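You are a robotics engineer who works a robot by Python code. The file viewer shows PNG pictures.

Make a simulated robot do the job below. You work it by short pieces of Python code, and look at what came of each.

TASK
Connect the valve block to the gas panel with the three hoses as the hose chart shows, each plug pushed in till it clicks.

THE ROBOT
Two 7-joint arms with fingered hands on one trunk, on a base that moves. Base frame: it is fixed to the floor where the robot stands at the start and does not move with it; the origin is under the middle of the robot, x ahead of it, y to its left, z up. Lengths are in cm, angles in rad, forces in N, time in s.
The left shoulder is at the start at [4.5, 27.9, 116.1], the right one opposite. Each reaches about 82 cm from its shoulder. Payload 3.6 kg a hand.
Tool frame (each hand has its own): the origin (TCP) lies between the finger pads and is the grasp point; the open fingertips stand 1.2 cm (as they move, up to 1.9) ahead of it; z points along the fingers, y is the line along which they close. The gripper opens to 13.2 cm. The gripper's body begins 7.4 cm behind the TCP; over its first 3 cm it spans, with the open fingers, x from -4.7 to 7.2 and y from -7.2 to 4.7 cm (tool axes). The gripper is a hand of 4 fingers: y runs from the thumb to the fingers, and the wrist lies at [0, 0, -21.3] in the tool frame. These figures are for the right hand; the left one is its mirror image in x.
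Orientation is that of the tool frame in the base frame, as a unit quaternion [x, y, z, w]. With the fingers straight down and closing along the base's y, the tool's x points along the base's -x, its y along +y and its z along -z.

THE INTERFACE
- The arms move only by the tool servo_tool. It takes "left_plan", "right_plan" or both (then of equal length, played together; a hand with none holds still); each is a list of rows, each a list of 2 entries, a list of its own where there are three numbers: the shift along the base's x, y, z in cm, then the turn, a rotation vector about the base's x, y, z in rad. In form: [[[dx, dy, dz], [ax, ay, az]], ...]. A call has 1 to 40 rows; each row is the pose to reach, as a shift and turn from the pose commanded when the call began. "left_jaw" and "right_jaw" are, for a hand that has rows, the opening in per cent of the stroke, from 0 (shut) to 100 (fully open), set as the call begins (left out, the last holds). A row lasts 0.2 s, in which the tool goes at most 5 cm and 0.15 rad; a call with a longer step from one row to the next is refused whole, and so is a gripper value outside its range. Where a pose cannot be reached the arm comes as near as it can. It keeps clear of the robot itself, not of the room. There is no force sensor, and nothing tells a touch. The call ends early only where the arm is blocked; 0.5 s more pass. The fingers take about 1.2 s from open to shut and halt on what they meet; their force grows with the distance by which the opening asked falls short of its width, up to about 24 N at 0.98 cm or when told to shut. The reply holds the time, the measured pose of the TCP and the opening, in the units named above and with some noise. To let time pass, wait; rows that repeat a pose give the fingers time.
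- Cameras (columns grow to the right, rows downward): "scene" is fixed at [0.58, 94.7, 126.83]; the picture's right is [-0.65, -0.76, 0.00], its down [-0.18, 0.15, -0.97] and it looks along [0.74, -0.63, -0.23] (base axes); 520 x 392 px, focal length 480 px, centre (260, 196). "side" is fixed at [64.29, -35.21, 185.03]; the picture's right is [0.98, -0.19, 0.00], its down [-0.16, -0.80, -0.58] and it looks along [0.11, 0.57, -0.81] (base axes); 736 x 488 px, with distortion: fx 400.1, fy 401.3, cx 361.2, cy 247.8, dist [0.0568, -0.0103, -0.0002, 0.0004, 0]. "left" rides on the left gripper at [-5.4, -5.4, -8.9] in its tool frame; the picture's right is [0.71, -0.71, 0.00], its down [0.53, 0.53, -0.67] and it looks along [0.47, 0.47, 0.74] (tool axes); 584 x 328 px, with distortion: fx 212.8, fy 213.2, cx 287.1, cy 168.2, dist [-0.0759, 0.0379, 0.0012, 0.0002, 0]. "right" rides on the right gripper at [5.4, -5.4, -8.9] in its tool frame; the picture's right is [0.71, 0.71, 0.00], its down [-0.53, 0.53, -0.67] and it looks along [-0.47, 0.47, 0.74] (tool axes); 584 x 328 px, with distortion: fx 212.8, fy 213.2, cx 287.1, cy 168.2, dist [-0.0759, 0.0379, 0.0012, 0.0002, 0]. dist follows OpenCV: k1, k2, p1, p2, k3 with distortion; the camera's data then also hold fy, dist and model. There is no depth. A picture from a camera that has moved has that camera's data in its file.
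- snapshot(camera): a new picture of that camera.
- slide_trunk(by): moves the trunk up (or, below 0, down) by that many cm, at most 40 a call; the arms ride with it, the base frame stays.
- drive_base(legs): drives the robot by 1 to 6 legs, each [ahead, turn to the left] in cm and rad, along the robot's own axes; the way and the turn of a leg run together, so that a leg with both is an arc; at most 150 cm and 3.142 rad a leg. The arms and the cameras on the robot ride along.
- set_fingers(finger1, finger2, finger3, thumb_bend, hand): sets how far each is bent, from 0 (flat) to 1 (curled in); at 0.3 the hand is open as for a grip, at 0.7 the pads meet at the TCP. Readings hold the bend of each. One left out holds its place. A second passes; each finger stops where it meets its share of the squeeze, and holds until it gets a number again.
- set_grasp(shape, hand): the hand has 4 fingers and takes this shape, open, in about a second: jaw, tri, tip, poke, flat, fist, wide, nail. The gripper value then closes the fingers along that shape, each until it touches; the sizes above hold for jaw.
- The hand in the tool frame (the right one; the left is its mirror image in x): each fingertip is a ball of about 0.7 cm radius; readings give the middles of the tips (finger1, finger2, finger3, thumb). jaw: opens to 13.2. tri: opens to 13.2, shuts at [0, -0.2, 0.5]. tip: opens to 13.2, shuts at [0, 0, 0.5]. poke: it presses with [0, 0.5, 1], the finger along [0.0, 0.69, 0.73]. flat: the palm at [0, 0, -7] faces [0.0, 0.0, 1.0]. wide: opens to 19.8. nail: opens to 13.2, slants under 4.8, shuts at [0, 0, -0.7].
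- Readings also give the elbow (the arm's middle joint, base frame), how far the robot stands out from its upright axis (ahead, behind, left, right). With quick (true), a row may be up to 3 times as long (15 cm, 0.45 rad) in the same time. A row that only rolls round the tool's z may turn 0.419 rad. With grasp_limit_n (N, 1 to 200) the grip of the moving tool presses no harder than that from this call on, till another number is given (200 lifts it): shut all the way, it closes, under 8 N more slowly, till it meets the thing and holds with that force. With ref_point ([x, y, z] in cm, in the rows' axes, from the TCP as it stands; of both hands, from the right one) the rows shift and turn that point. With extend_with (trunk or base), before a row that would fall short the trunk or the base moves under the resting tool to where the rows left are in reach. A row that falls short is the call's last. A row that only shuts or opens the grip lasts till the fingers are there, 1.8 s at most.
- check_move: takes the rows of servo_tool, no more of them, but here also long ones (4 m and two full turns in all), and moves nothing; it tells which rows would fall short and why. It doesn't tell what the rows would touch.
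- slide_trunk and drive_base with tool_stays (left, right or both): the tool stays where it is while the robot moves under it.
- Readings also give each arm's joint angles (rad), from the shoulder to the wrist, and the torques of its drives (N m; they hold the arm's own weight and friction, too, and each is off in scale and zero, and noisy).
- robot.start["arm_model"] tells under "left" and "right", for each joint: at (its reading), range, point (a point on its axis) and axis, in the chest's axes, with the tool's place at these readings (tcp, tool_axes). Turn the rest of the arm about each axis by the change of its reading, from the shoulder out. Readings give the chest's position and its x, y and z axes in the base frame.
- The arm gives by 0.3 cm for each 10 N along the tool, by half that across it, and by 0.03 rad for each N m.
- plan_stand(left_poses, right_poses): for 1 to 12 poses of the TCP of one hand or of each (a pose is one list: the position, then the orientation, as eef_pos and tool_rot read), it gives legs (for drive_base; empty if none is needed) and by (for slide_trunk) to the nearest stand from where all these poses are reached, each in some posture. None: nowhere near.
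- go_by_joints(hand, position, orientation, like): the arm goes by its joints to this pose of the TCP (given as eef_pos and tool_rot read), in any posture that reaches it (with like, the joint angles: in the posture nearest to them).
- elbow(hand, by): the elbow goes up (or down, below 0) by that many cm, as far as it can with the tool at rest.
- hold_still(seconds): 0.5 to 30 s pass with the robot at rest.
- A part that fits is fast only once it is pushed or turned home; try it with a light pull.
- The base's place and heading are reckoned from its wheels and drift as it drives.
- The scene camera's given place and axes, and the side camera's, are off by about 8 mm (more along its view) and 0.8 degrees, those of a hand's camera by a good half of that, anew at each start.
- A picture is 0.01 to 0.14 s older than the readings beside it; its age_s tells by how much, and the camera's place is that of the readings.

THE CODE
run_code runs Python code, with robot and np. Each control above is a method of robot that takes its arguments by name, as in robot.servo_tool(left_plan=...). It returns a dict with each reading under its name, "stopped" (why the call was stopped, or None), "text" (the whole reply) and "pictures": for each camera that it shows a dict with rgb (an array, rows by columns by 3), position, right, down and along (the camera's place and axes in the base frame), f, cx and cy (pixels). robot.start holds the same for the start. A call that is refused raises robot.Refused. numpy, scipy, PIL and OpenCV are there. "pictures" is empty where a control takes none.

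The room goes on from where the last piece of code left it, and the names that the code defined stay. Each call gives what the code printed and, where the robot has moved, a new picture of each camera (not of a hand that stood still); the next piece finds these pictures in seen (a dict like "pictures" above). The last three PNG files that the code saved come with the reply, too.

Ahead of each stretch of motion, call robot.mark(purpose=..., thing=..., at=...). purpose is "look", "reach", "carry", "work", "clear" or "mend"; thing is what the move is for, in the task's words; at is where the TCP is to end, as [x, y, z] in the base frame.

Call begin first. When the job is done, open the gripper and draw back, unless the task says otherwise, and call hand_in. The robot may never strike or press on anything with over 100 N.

Request:
begin()

```text
The code runs in /workdir/runs/start0.
time: 0.0
left_eef_pos: [43.58, 35.36, 110.07]
left_tool_rot: [0.0, 1.0, 0.001, -0.001]
left_width: 13.19
left_shape: jaw
left_bend: [0.3, 0.3, 0.3, 0.3]
left_fingertips: [[-7.4, 0.04, 0.52], [0.0, 7.28, 0.55], [7.29, 0.02, 0.52], [0.04, -7.34, 0.51]]
left_joint angles: [1.251, 1.262, -0.667, 1.772, -1.415, 1.998, -0.747]
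left_joint torques: [12.1, 4.74, 4.07, 1.29, -0.01, -0.13, 0.18]
left_elbow: [23.48, 52.41, 119.38]
right_eef_pos: [41.72, -4.01, 116.37]
right_tool_rot: [0.0, 1.0, 0.0, 0.0]
right_width: 13.16
right_shape: jaw
right_bend: [0.3, 0.3, 0.3, 0.3]
right_fingertips: [[7.17, 0.06, 0.43], [0.06, 7.22, 0.48], [-7.19, 0.11, 0.46], [0.03, -7.32, 0.48]]
right_joint angles: [1.768, 0.504, -0.876, 1.471, 1.765, -2.011, -0.15]
right_joint torques: [11.35, 7.92, 7.69, 0.13, 0.08, -0.07, 0.12]
right_elbow: [34.9, -29.02, 125.03]
trunk travel left (down, up): [-42.5, 25.1]
robot x, y, heading: [0.16, -0.21, -0.001]
stands out: [51.7, 25.0, 59.8, 36.1]
chest position: [0.64, 0.01, 114.82]
chest axes: [[0.9996, 0.0, -0.0295], [0.0, 1.0, 0.0], [0.0295, 0.0, 0.9996]]
at 0 s; pictures: scene, right, left, side
```

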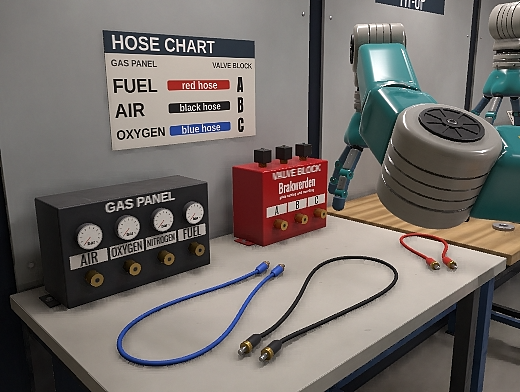

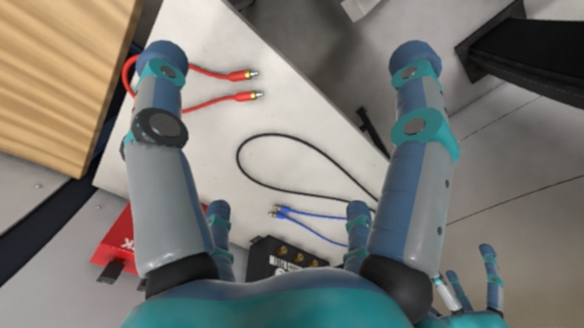

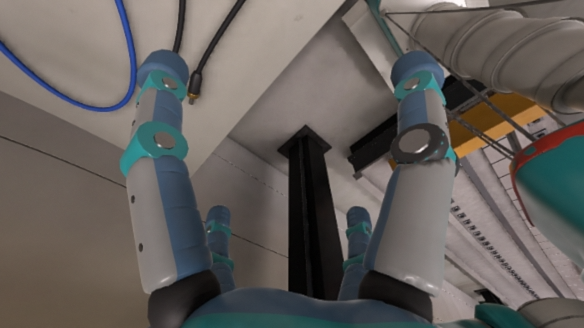

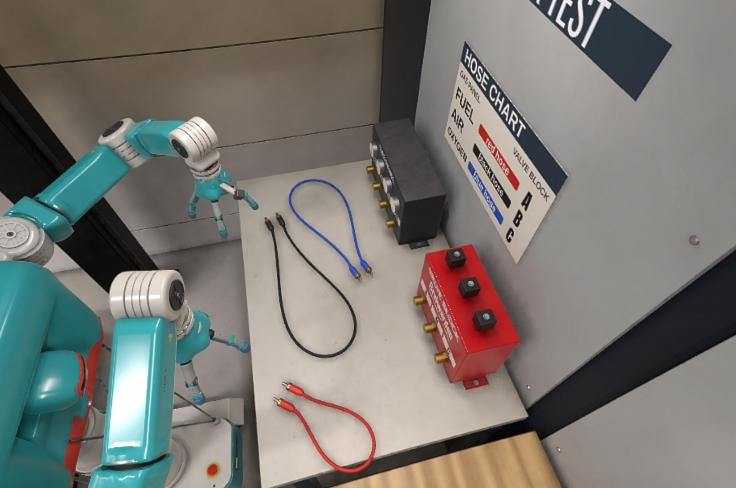

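```python
import numpy as np, cv2, json
from PIL import Image
S=robot.start
print(S.keys())
for k,v in S['pictures'].items():
    print(k,{a:(b if a!='rgb' else b.shape) for a,b in v.items()})
print(S['arm_model'])
def up(img,name,box=None,s=3):
    if box is not None:
        img=img[box[1]:box[3],box[0]:box[2]]
    im=cv2.resize(img,None,fx=s,fy=s,interpolation=cv2.INTER_CUBIC)
    Image.fromarray(im).save(name)
up(S['pictures']['scene']['rgb'],'a.png',s=3)
up(S['pictures']['side']['rgb'],'b.png',(220,100,560,488),s=4)
```

```text
dict_keys(['stopped', 'text', 'time', 'left_eef_pos', 'left_tool_rot', 'left_width', 'left_shape', 'left_bend', 'left_fingertips', 'left_joint angles', 'left_joint torques', 'left_elbow', 'right_eef_pos', 'right_tool_rot', 'right_width', 'right_shape', 'right_bend', 'right_fingertips', 'right_joint angles', 'right_joint torques', 'right_elbow', 'trunk travel left (down, up)', 'robot x, y, heading', 'stands out', 'chest position', 'chest axes', 'pictures', 'arm_model'])
scene {'position': array([  0.58,  94.7 , 126.83]), 'right': array([-0.648 , -0.7617,  0.    ]), 'down': array([-0.1783,  0.1517, -0.9722]), 'along': array([ 0.7405, -0.63  , -0.2341]), 'f': 480.5, 'cx': 260.0, 'cy': 196.0, 'age_s': 0.098, 'rgb': (392, 520, 3)}
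right {'position': array([ 36.3 ,  -9.48, 125.2 ]), 'right': array([-0.7071,  0.7071, -0.0009]), 'down': array([0.5256, 0.5265, 0.6682]), 'along': array([ 0.473,  0.472, -0.744]), 'f': 212.8, 'cx': 287.1, 'cy': 168.2, 'fy': 213.2, 'dist': array([-0.0759,  0.0379,  0.0012,  0.0002,  0.    ]), 'model': 'radial', 'age_s': 0.068, 'rgb': (328, 584, 3)}
left {'position': array([ 48.92,  29.91, 118.78]), 'right': array([-7.072e-01, -7.070e-01,  4.000e-04]), 'down': array([-0.5249,  0.5256,  0.6695]), 'along': array([-0.4736,  0.4732, -0.7429]), 'f': 212.8, 'cx': 287.1, 'cy': 168.2, 'fy': 213.2, 'dist': array([-0.0759,  0.0379,  0.0012,  0.0002,  0.    ]), 'model': 'radial', 'age_s': 0.079, 'rgb': (328, 584, 3)}
side {'position': array([ 64.29, -35.21, 185.03]), 'right': array([ 0.9811, -0.1933,  0.    ]), 'down': array([-0.157 , -0.7972, -0.583 ]), 'along': array([ 0.1127,  0.572 , -0.8125]), 'f': 400.1, 'cx': 361.2, 'cy': 247.8, 'fy': 401.3, 'dist': array([ 0.0568, -0.0103, -0.0002,  0.0004,  0.    ]), 'model': 'radial', 'age_s': 0.084, 'rgb': (488, 736, 3)}
{'left': {'at': [1.2507, 1.26257, -0.66706, 1.77116, -1.41564, 1.99858, -0.7477], 'range': [[-1.15192, 2.96706], [-0.40143, 2.56563], [-2.56563, 2.56563], [0.03491, 2.51327], [-2.86234, 2.86234], [-2.00713, 2.00713], [-3.00197, 3.00197]], 'point': [[1.89, 21.45, 0.15], [3.79, 27.85, 1.47], [8.87, 35.68, 2.14], [22.84, 52.48, 5.02], [30.4, 48.42, 9.48], [42.27, 35.35, 17.95], [42.43, 35.36, 12.46]], 'axis': [[0.0003, -0.9553, -0.2956], [0.3138, -0.2806, 0.9071], [-0.5423, -0.8372, -0.0713], [0.4182, -0.1953, -0.8871], [-0.6062, 0.6673, -0.4327], [0.733, 0.6799, 0.0217], [-0.0294, -0.0003, 0.9996]], 'slides': [False, False, False, False, False, False, False], 'tcp': [42.89, 35.36, -3.33], 'tool_axes': [[-0.9996, 0.0, -0.0294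], [0.0, 1.0, 0.0003], [0.0294, 0.0003, -0.9996]]}, 'right': {'at': [1.76802, 0.5051, -0.87546, 1.47096, 1.7647, -2.01062, -0.15027], 'range': [[-1.15192, 2.96706], [-0.40143, 2.56563], [-2.56563, 2.56563], [0.03491, 2.51327], [-2.86234, 2.86234], [-2.00713, 2.00713], [-3.00197, 3.00197]], 'point': [[1.89, -21.46, 0.15], [3.86, -27.56, 2.45], [12.84, -28.85, 4.73], [33.88, -29.19, 11.26], [37.79, -21.62, 15.81], [40.2, -4.1, 24.23], [40.36, -4.1, 18.73]], 'axis': [[-0.0003, -0.9554, 0.2955], [0.1969, -0.2897, -0.9366], [0.9598, -0.1378, 0.2444], [-0.2793, -0.3844, 0.8799], [0.1229, 0.8946, 0.4298], [0.9883, -0.1498, 0.0293], [0.0297, 0.0001, -0.9996]], 'slides': [False, False, False, False, False, False, False], 'tcp': [40.83, -4.09, 2.95], 'tool_axes': [[-0.9996, 0.0001, -0.0297], [0.0001, 1.0, 0.0001], [0.0297, 0.0001, -0.9996]]}}
at 0 s; pictures: a.png, b.png
```

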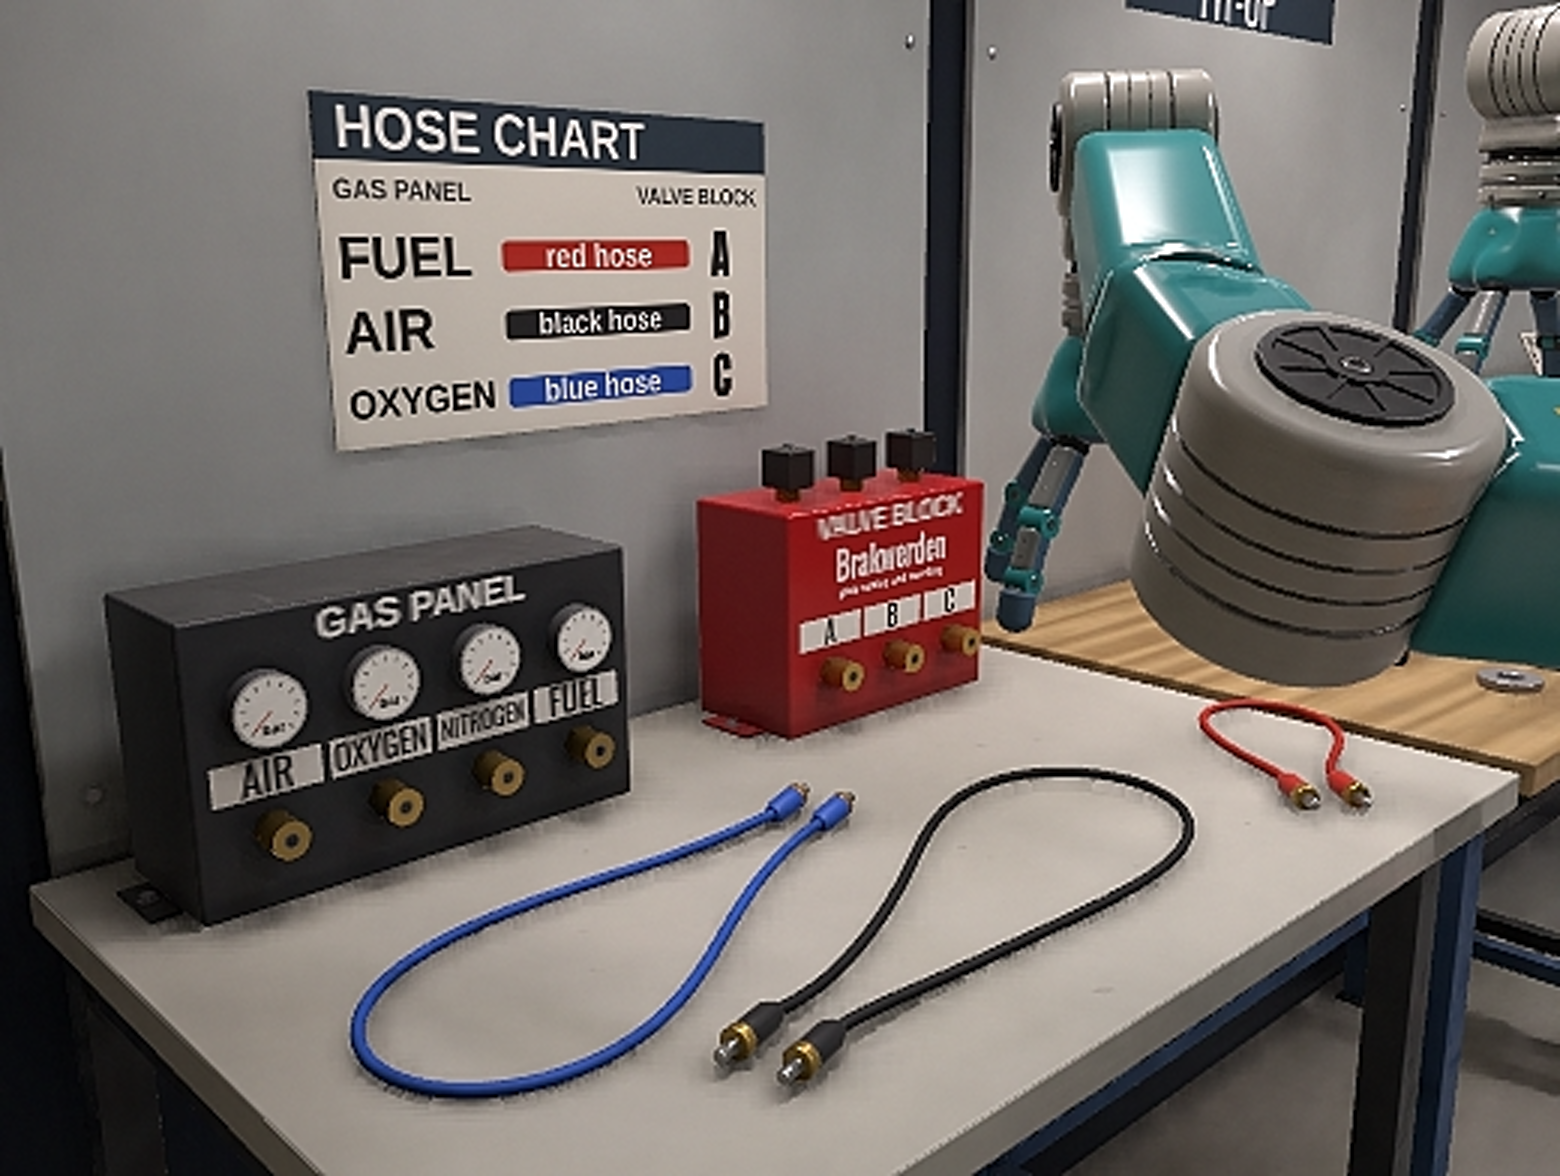

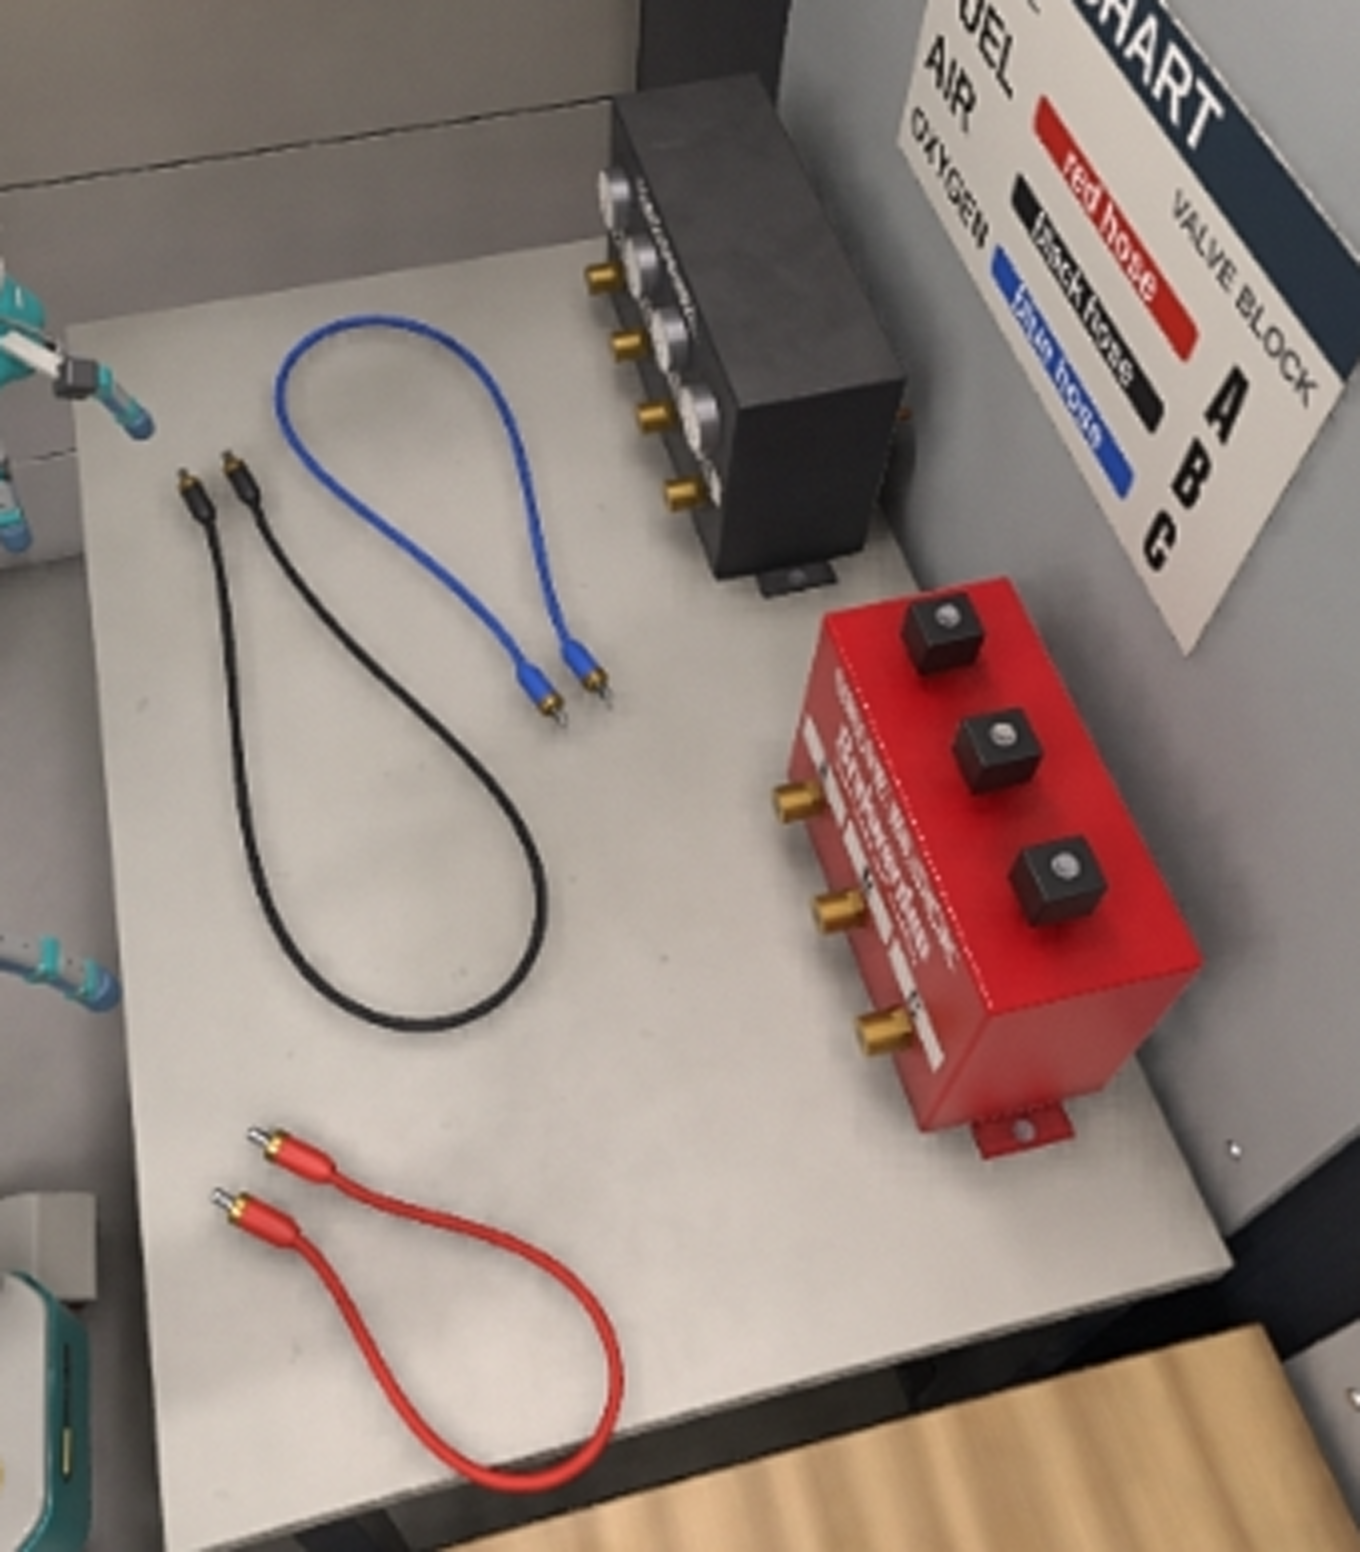

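```python
from scipy.spatial.transform import Rotation as Rot
from scipy.optimize import least_squares
np.set_printoptions(precision=3,suppress=True,linewidth=150)
def camK(c):
    return np.array([[c['f'],0,c['cx']],[0,c.get('fy',c['f']),c['cy']],[0,0,1.]]), np.array(c.get('dist',np.zeros(5)),float)
def camR(c):
    R=np.array([c['right'],c['down'],c['along']],float)
    u,s,vt=np.linalg.svd(R); return u@vt
def proj(c,P):
    P=np.atleast_2d(np.array(P,float)); K,d=camK(c)
    Q=(P-c['position'])@camR(c).T
    uv,_=cv2.projectPoints(Q,np.zeros(3),np.zeros(3),K,d)
    return uv.reshape(-1,2)
def ray(c,uv):
    K,d=camK(c)
    n=cv2.undistortPointsIter(np.array(uv,float).reshape(-1,1,2),K,d,None,None,(3,50,1e-9)).reshape(2)
    v=camR(c).T@np.array([n[0],n[1],1.]); return v/np.linalg.norm(v)
def onz(c,uv,z):
    v=ray(c,uv); return c['position']+v*(z-c['position'][2])/v[2]
def tri(obs):
    A=np.zeros((3,3));b=np.zeros(3)
    for c,uv in obs:
        v=ray(c,uv);M=np.eye(3)-np.outer(v,v);A+=M;b+=M@c['position']
    P=np.linalg.solve(A,b)
    return P,[np.round(proj(c,P)[0]-uv,1) for c,uv in obs]
def avg(cam,n=6):
    ims=[]
    for i in range(n):
        r=robot.snapshot(camera=cam); c=r['pictures'][cam]; ims.append(c['rgb'].astype(float))
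    c=dict(c); c['rgb']=np.clip(np.mean(ims,0)+.5,0,255).astype(np.uint8); return c
def zoom(c,box,s,name=None,pts=None,step=10,gamma=1.0):
    img=c['rgb'] if isinstance(c,dict) else c
    x0,y0,x1,y1=box
    im=img[y0:y1,x0:x1]
    if gamma!=1: im=(255*(im/255.)**gamma).astype(np.uint8)
    im=cv2.resize(im,None,fx=s,fy=s,interpolation=cv2.INTER_CUBIC).copy()
    for x in range((x0//step+1)*step,x1,step):
        X=int((x-x0+.5)*s); cv2.line(im,(X,0),(X,8),(255,255,0),1); cv2.putText(im,str(x),(X-12,20),0,0.4,(255,255,0),1)
    for y in range((y0//step+1)*step,y1,step):
        Y=int((y-y0+.5)*s); cv2.line(im,(0,Y),(8,Y),(255,255,0),1); cv2.putText(im,str(y),(10,Y+4),0,0.4,(255,255,0),1)
    if pts is not None:
        for p in pts:
            cv2.drawMarker(im,(int((p[0]-x0+.5)*s),int((p[1]-y0+.5)*s)),(0,255,0),cv2.MARKER_CROSS,9,1)
    if name: Image.fromarray(im).save(name)
    return im
sc0=avg('scene'); sd0=avg('side'); r0=avg('right'); l0=avg('left')
zoom(sc0,(20,160,230,320),7,'a.png',gamma=0.7)
zoom(sc0,(220,130,350,290),8,'b.png')
zoom(sd0,(350,110,540,400),5,'c.png')
print(robot.snapshot(camera='scene')['time'])
```

```text
Traceback (most recent call last):
  File "code2", line 51, in <module>
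    print(robot.snapshot(camera='scene')['time'])
          ~~~~~~~~~~~~~~~~~~~~~~~~~~~~~~^^^^^^^^
KeyError: 'time'
at 0 s; pictures: a.png, b.png, c.png
```

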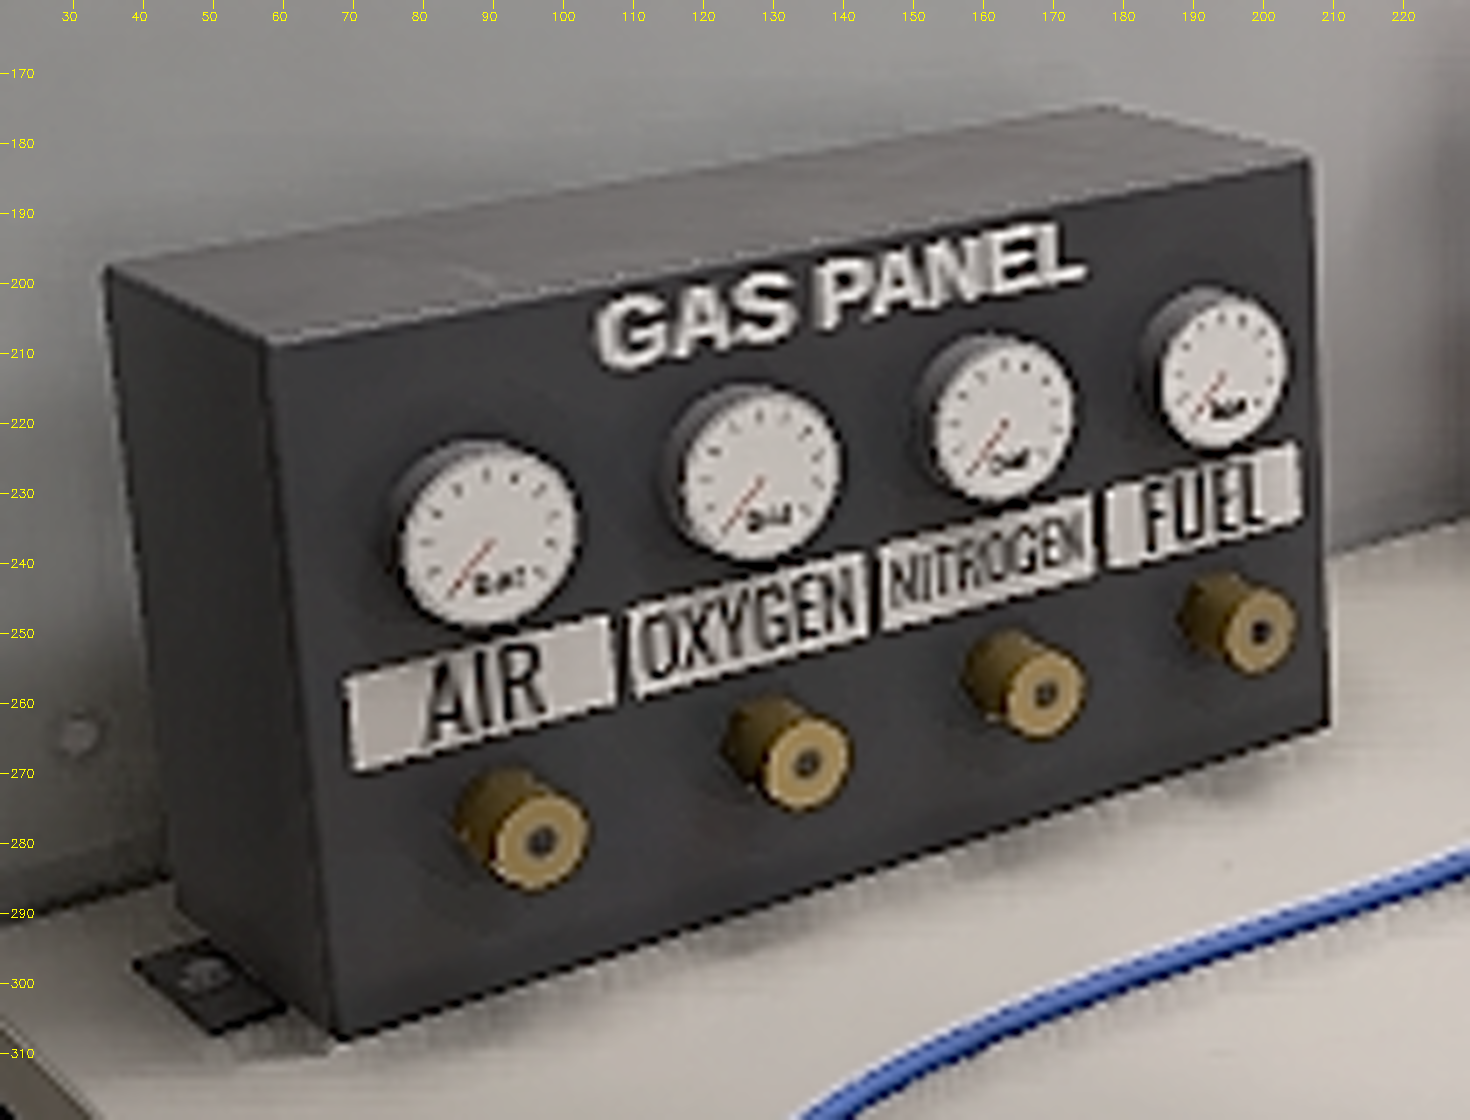

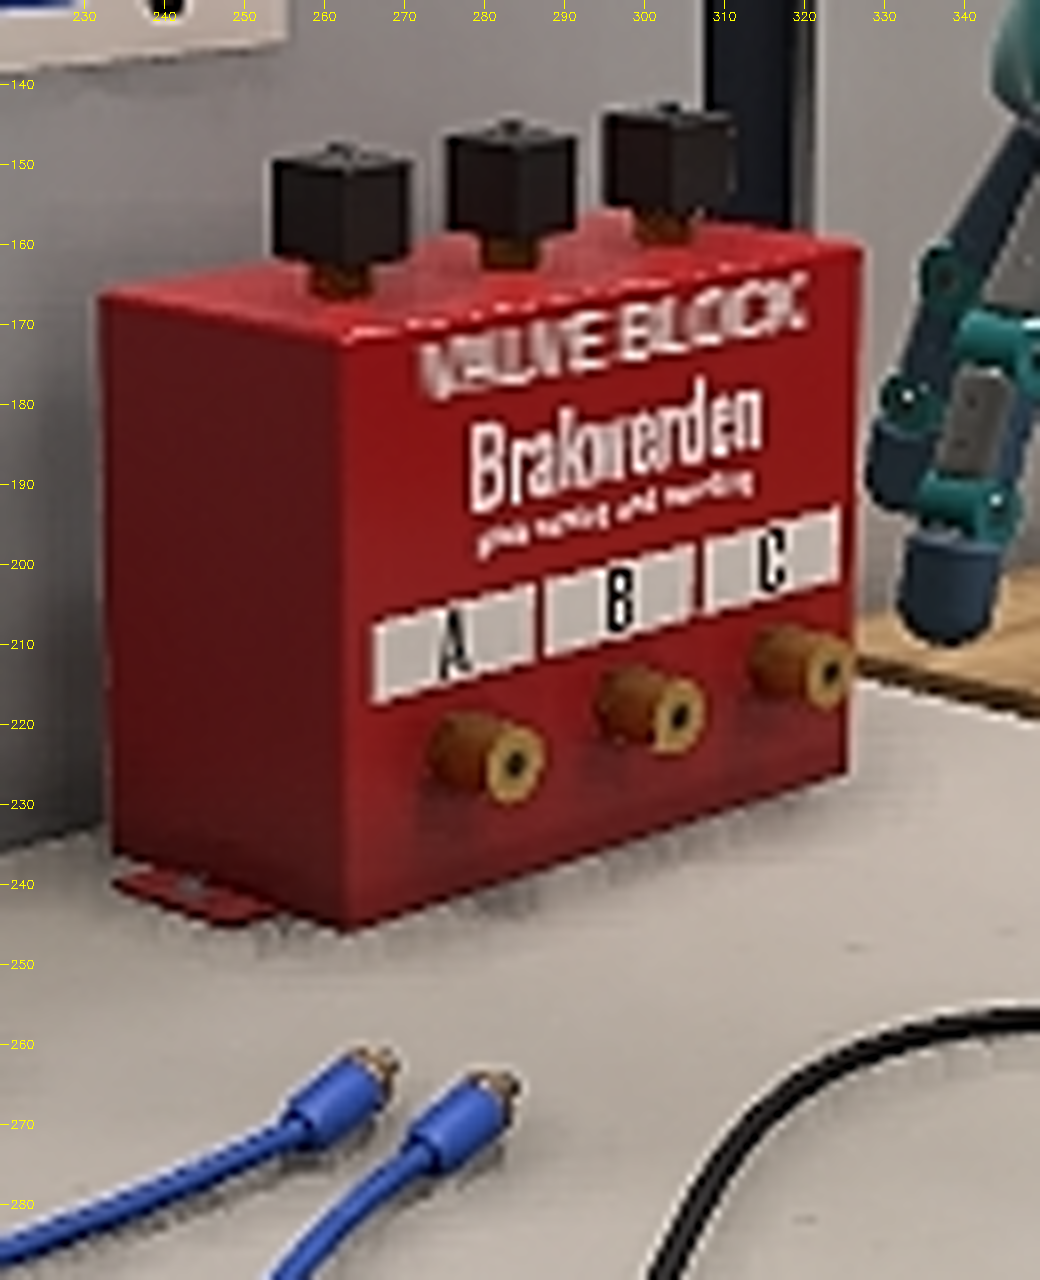

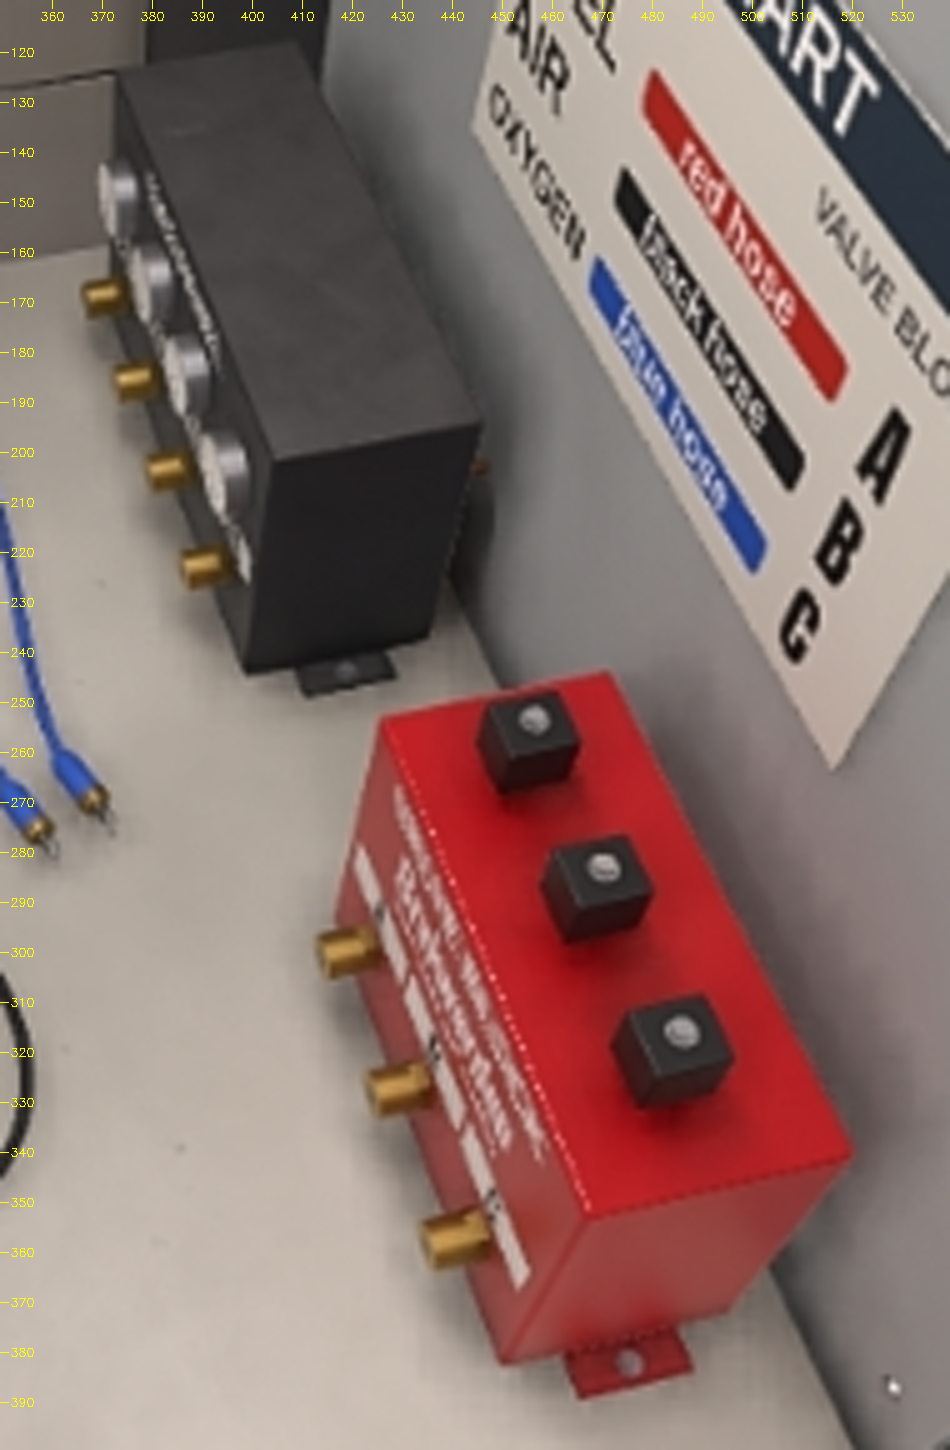

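```python
a=zoom(sc0,(225,320,295,372),10); b=zoom(sc0,(410,240,480,292),10)
c=zoom(sd0,(250,195,320,247),10); d=zoom(sd0,(260,370,330,422),10)
e=zoom(sd0,(325,245,395,297),10); f=zoom(sc0,(235,245,305,297),10)
Image.fromarray(np.vstack([np.hstack([a,b]),np.hstack([c,d]),np.hstack([e,f])])).save('a.png')
zoom(r0,(80,0,400,300),5,'b.png',step=20)
zoom(l0,(0,0,360,220),4,'c.png',step=20)
```

```text
at 0 s; pictures: a.png, b.png, c.png
```

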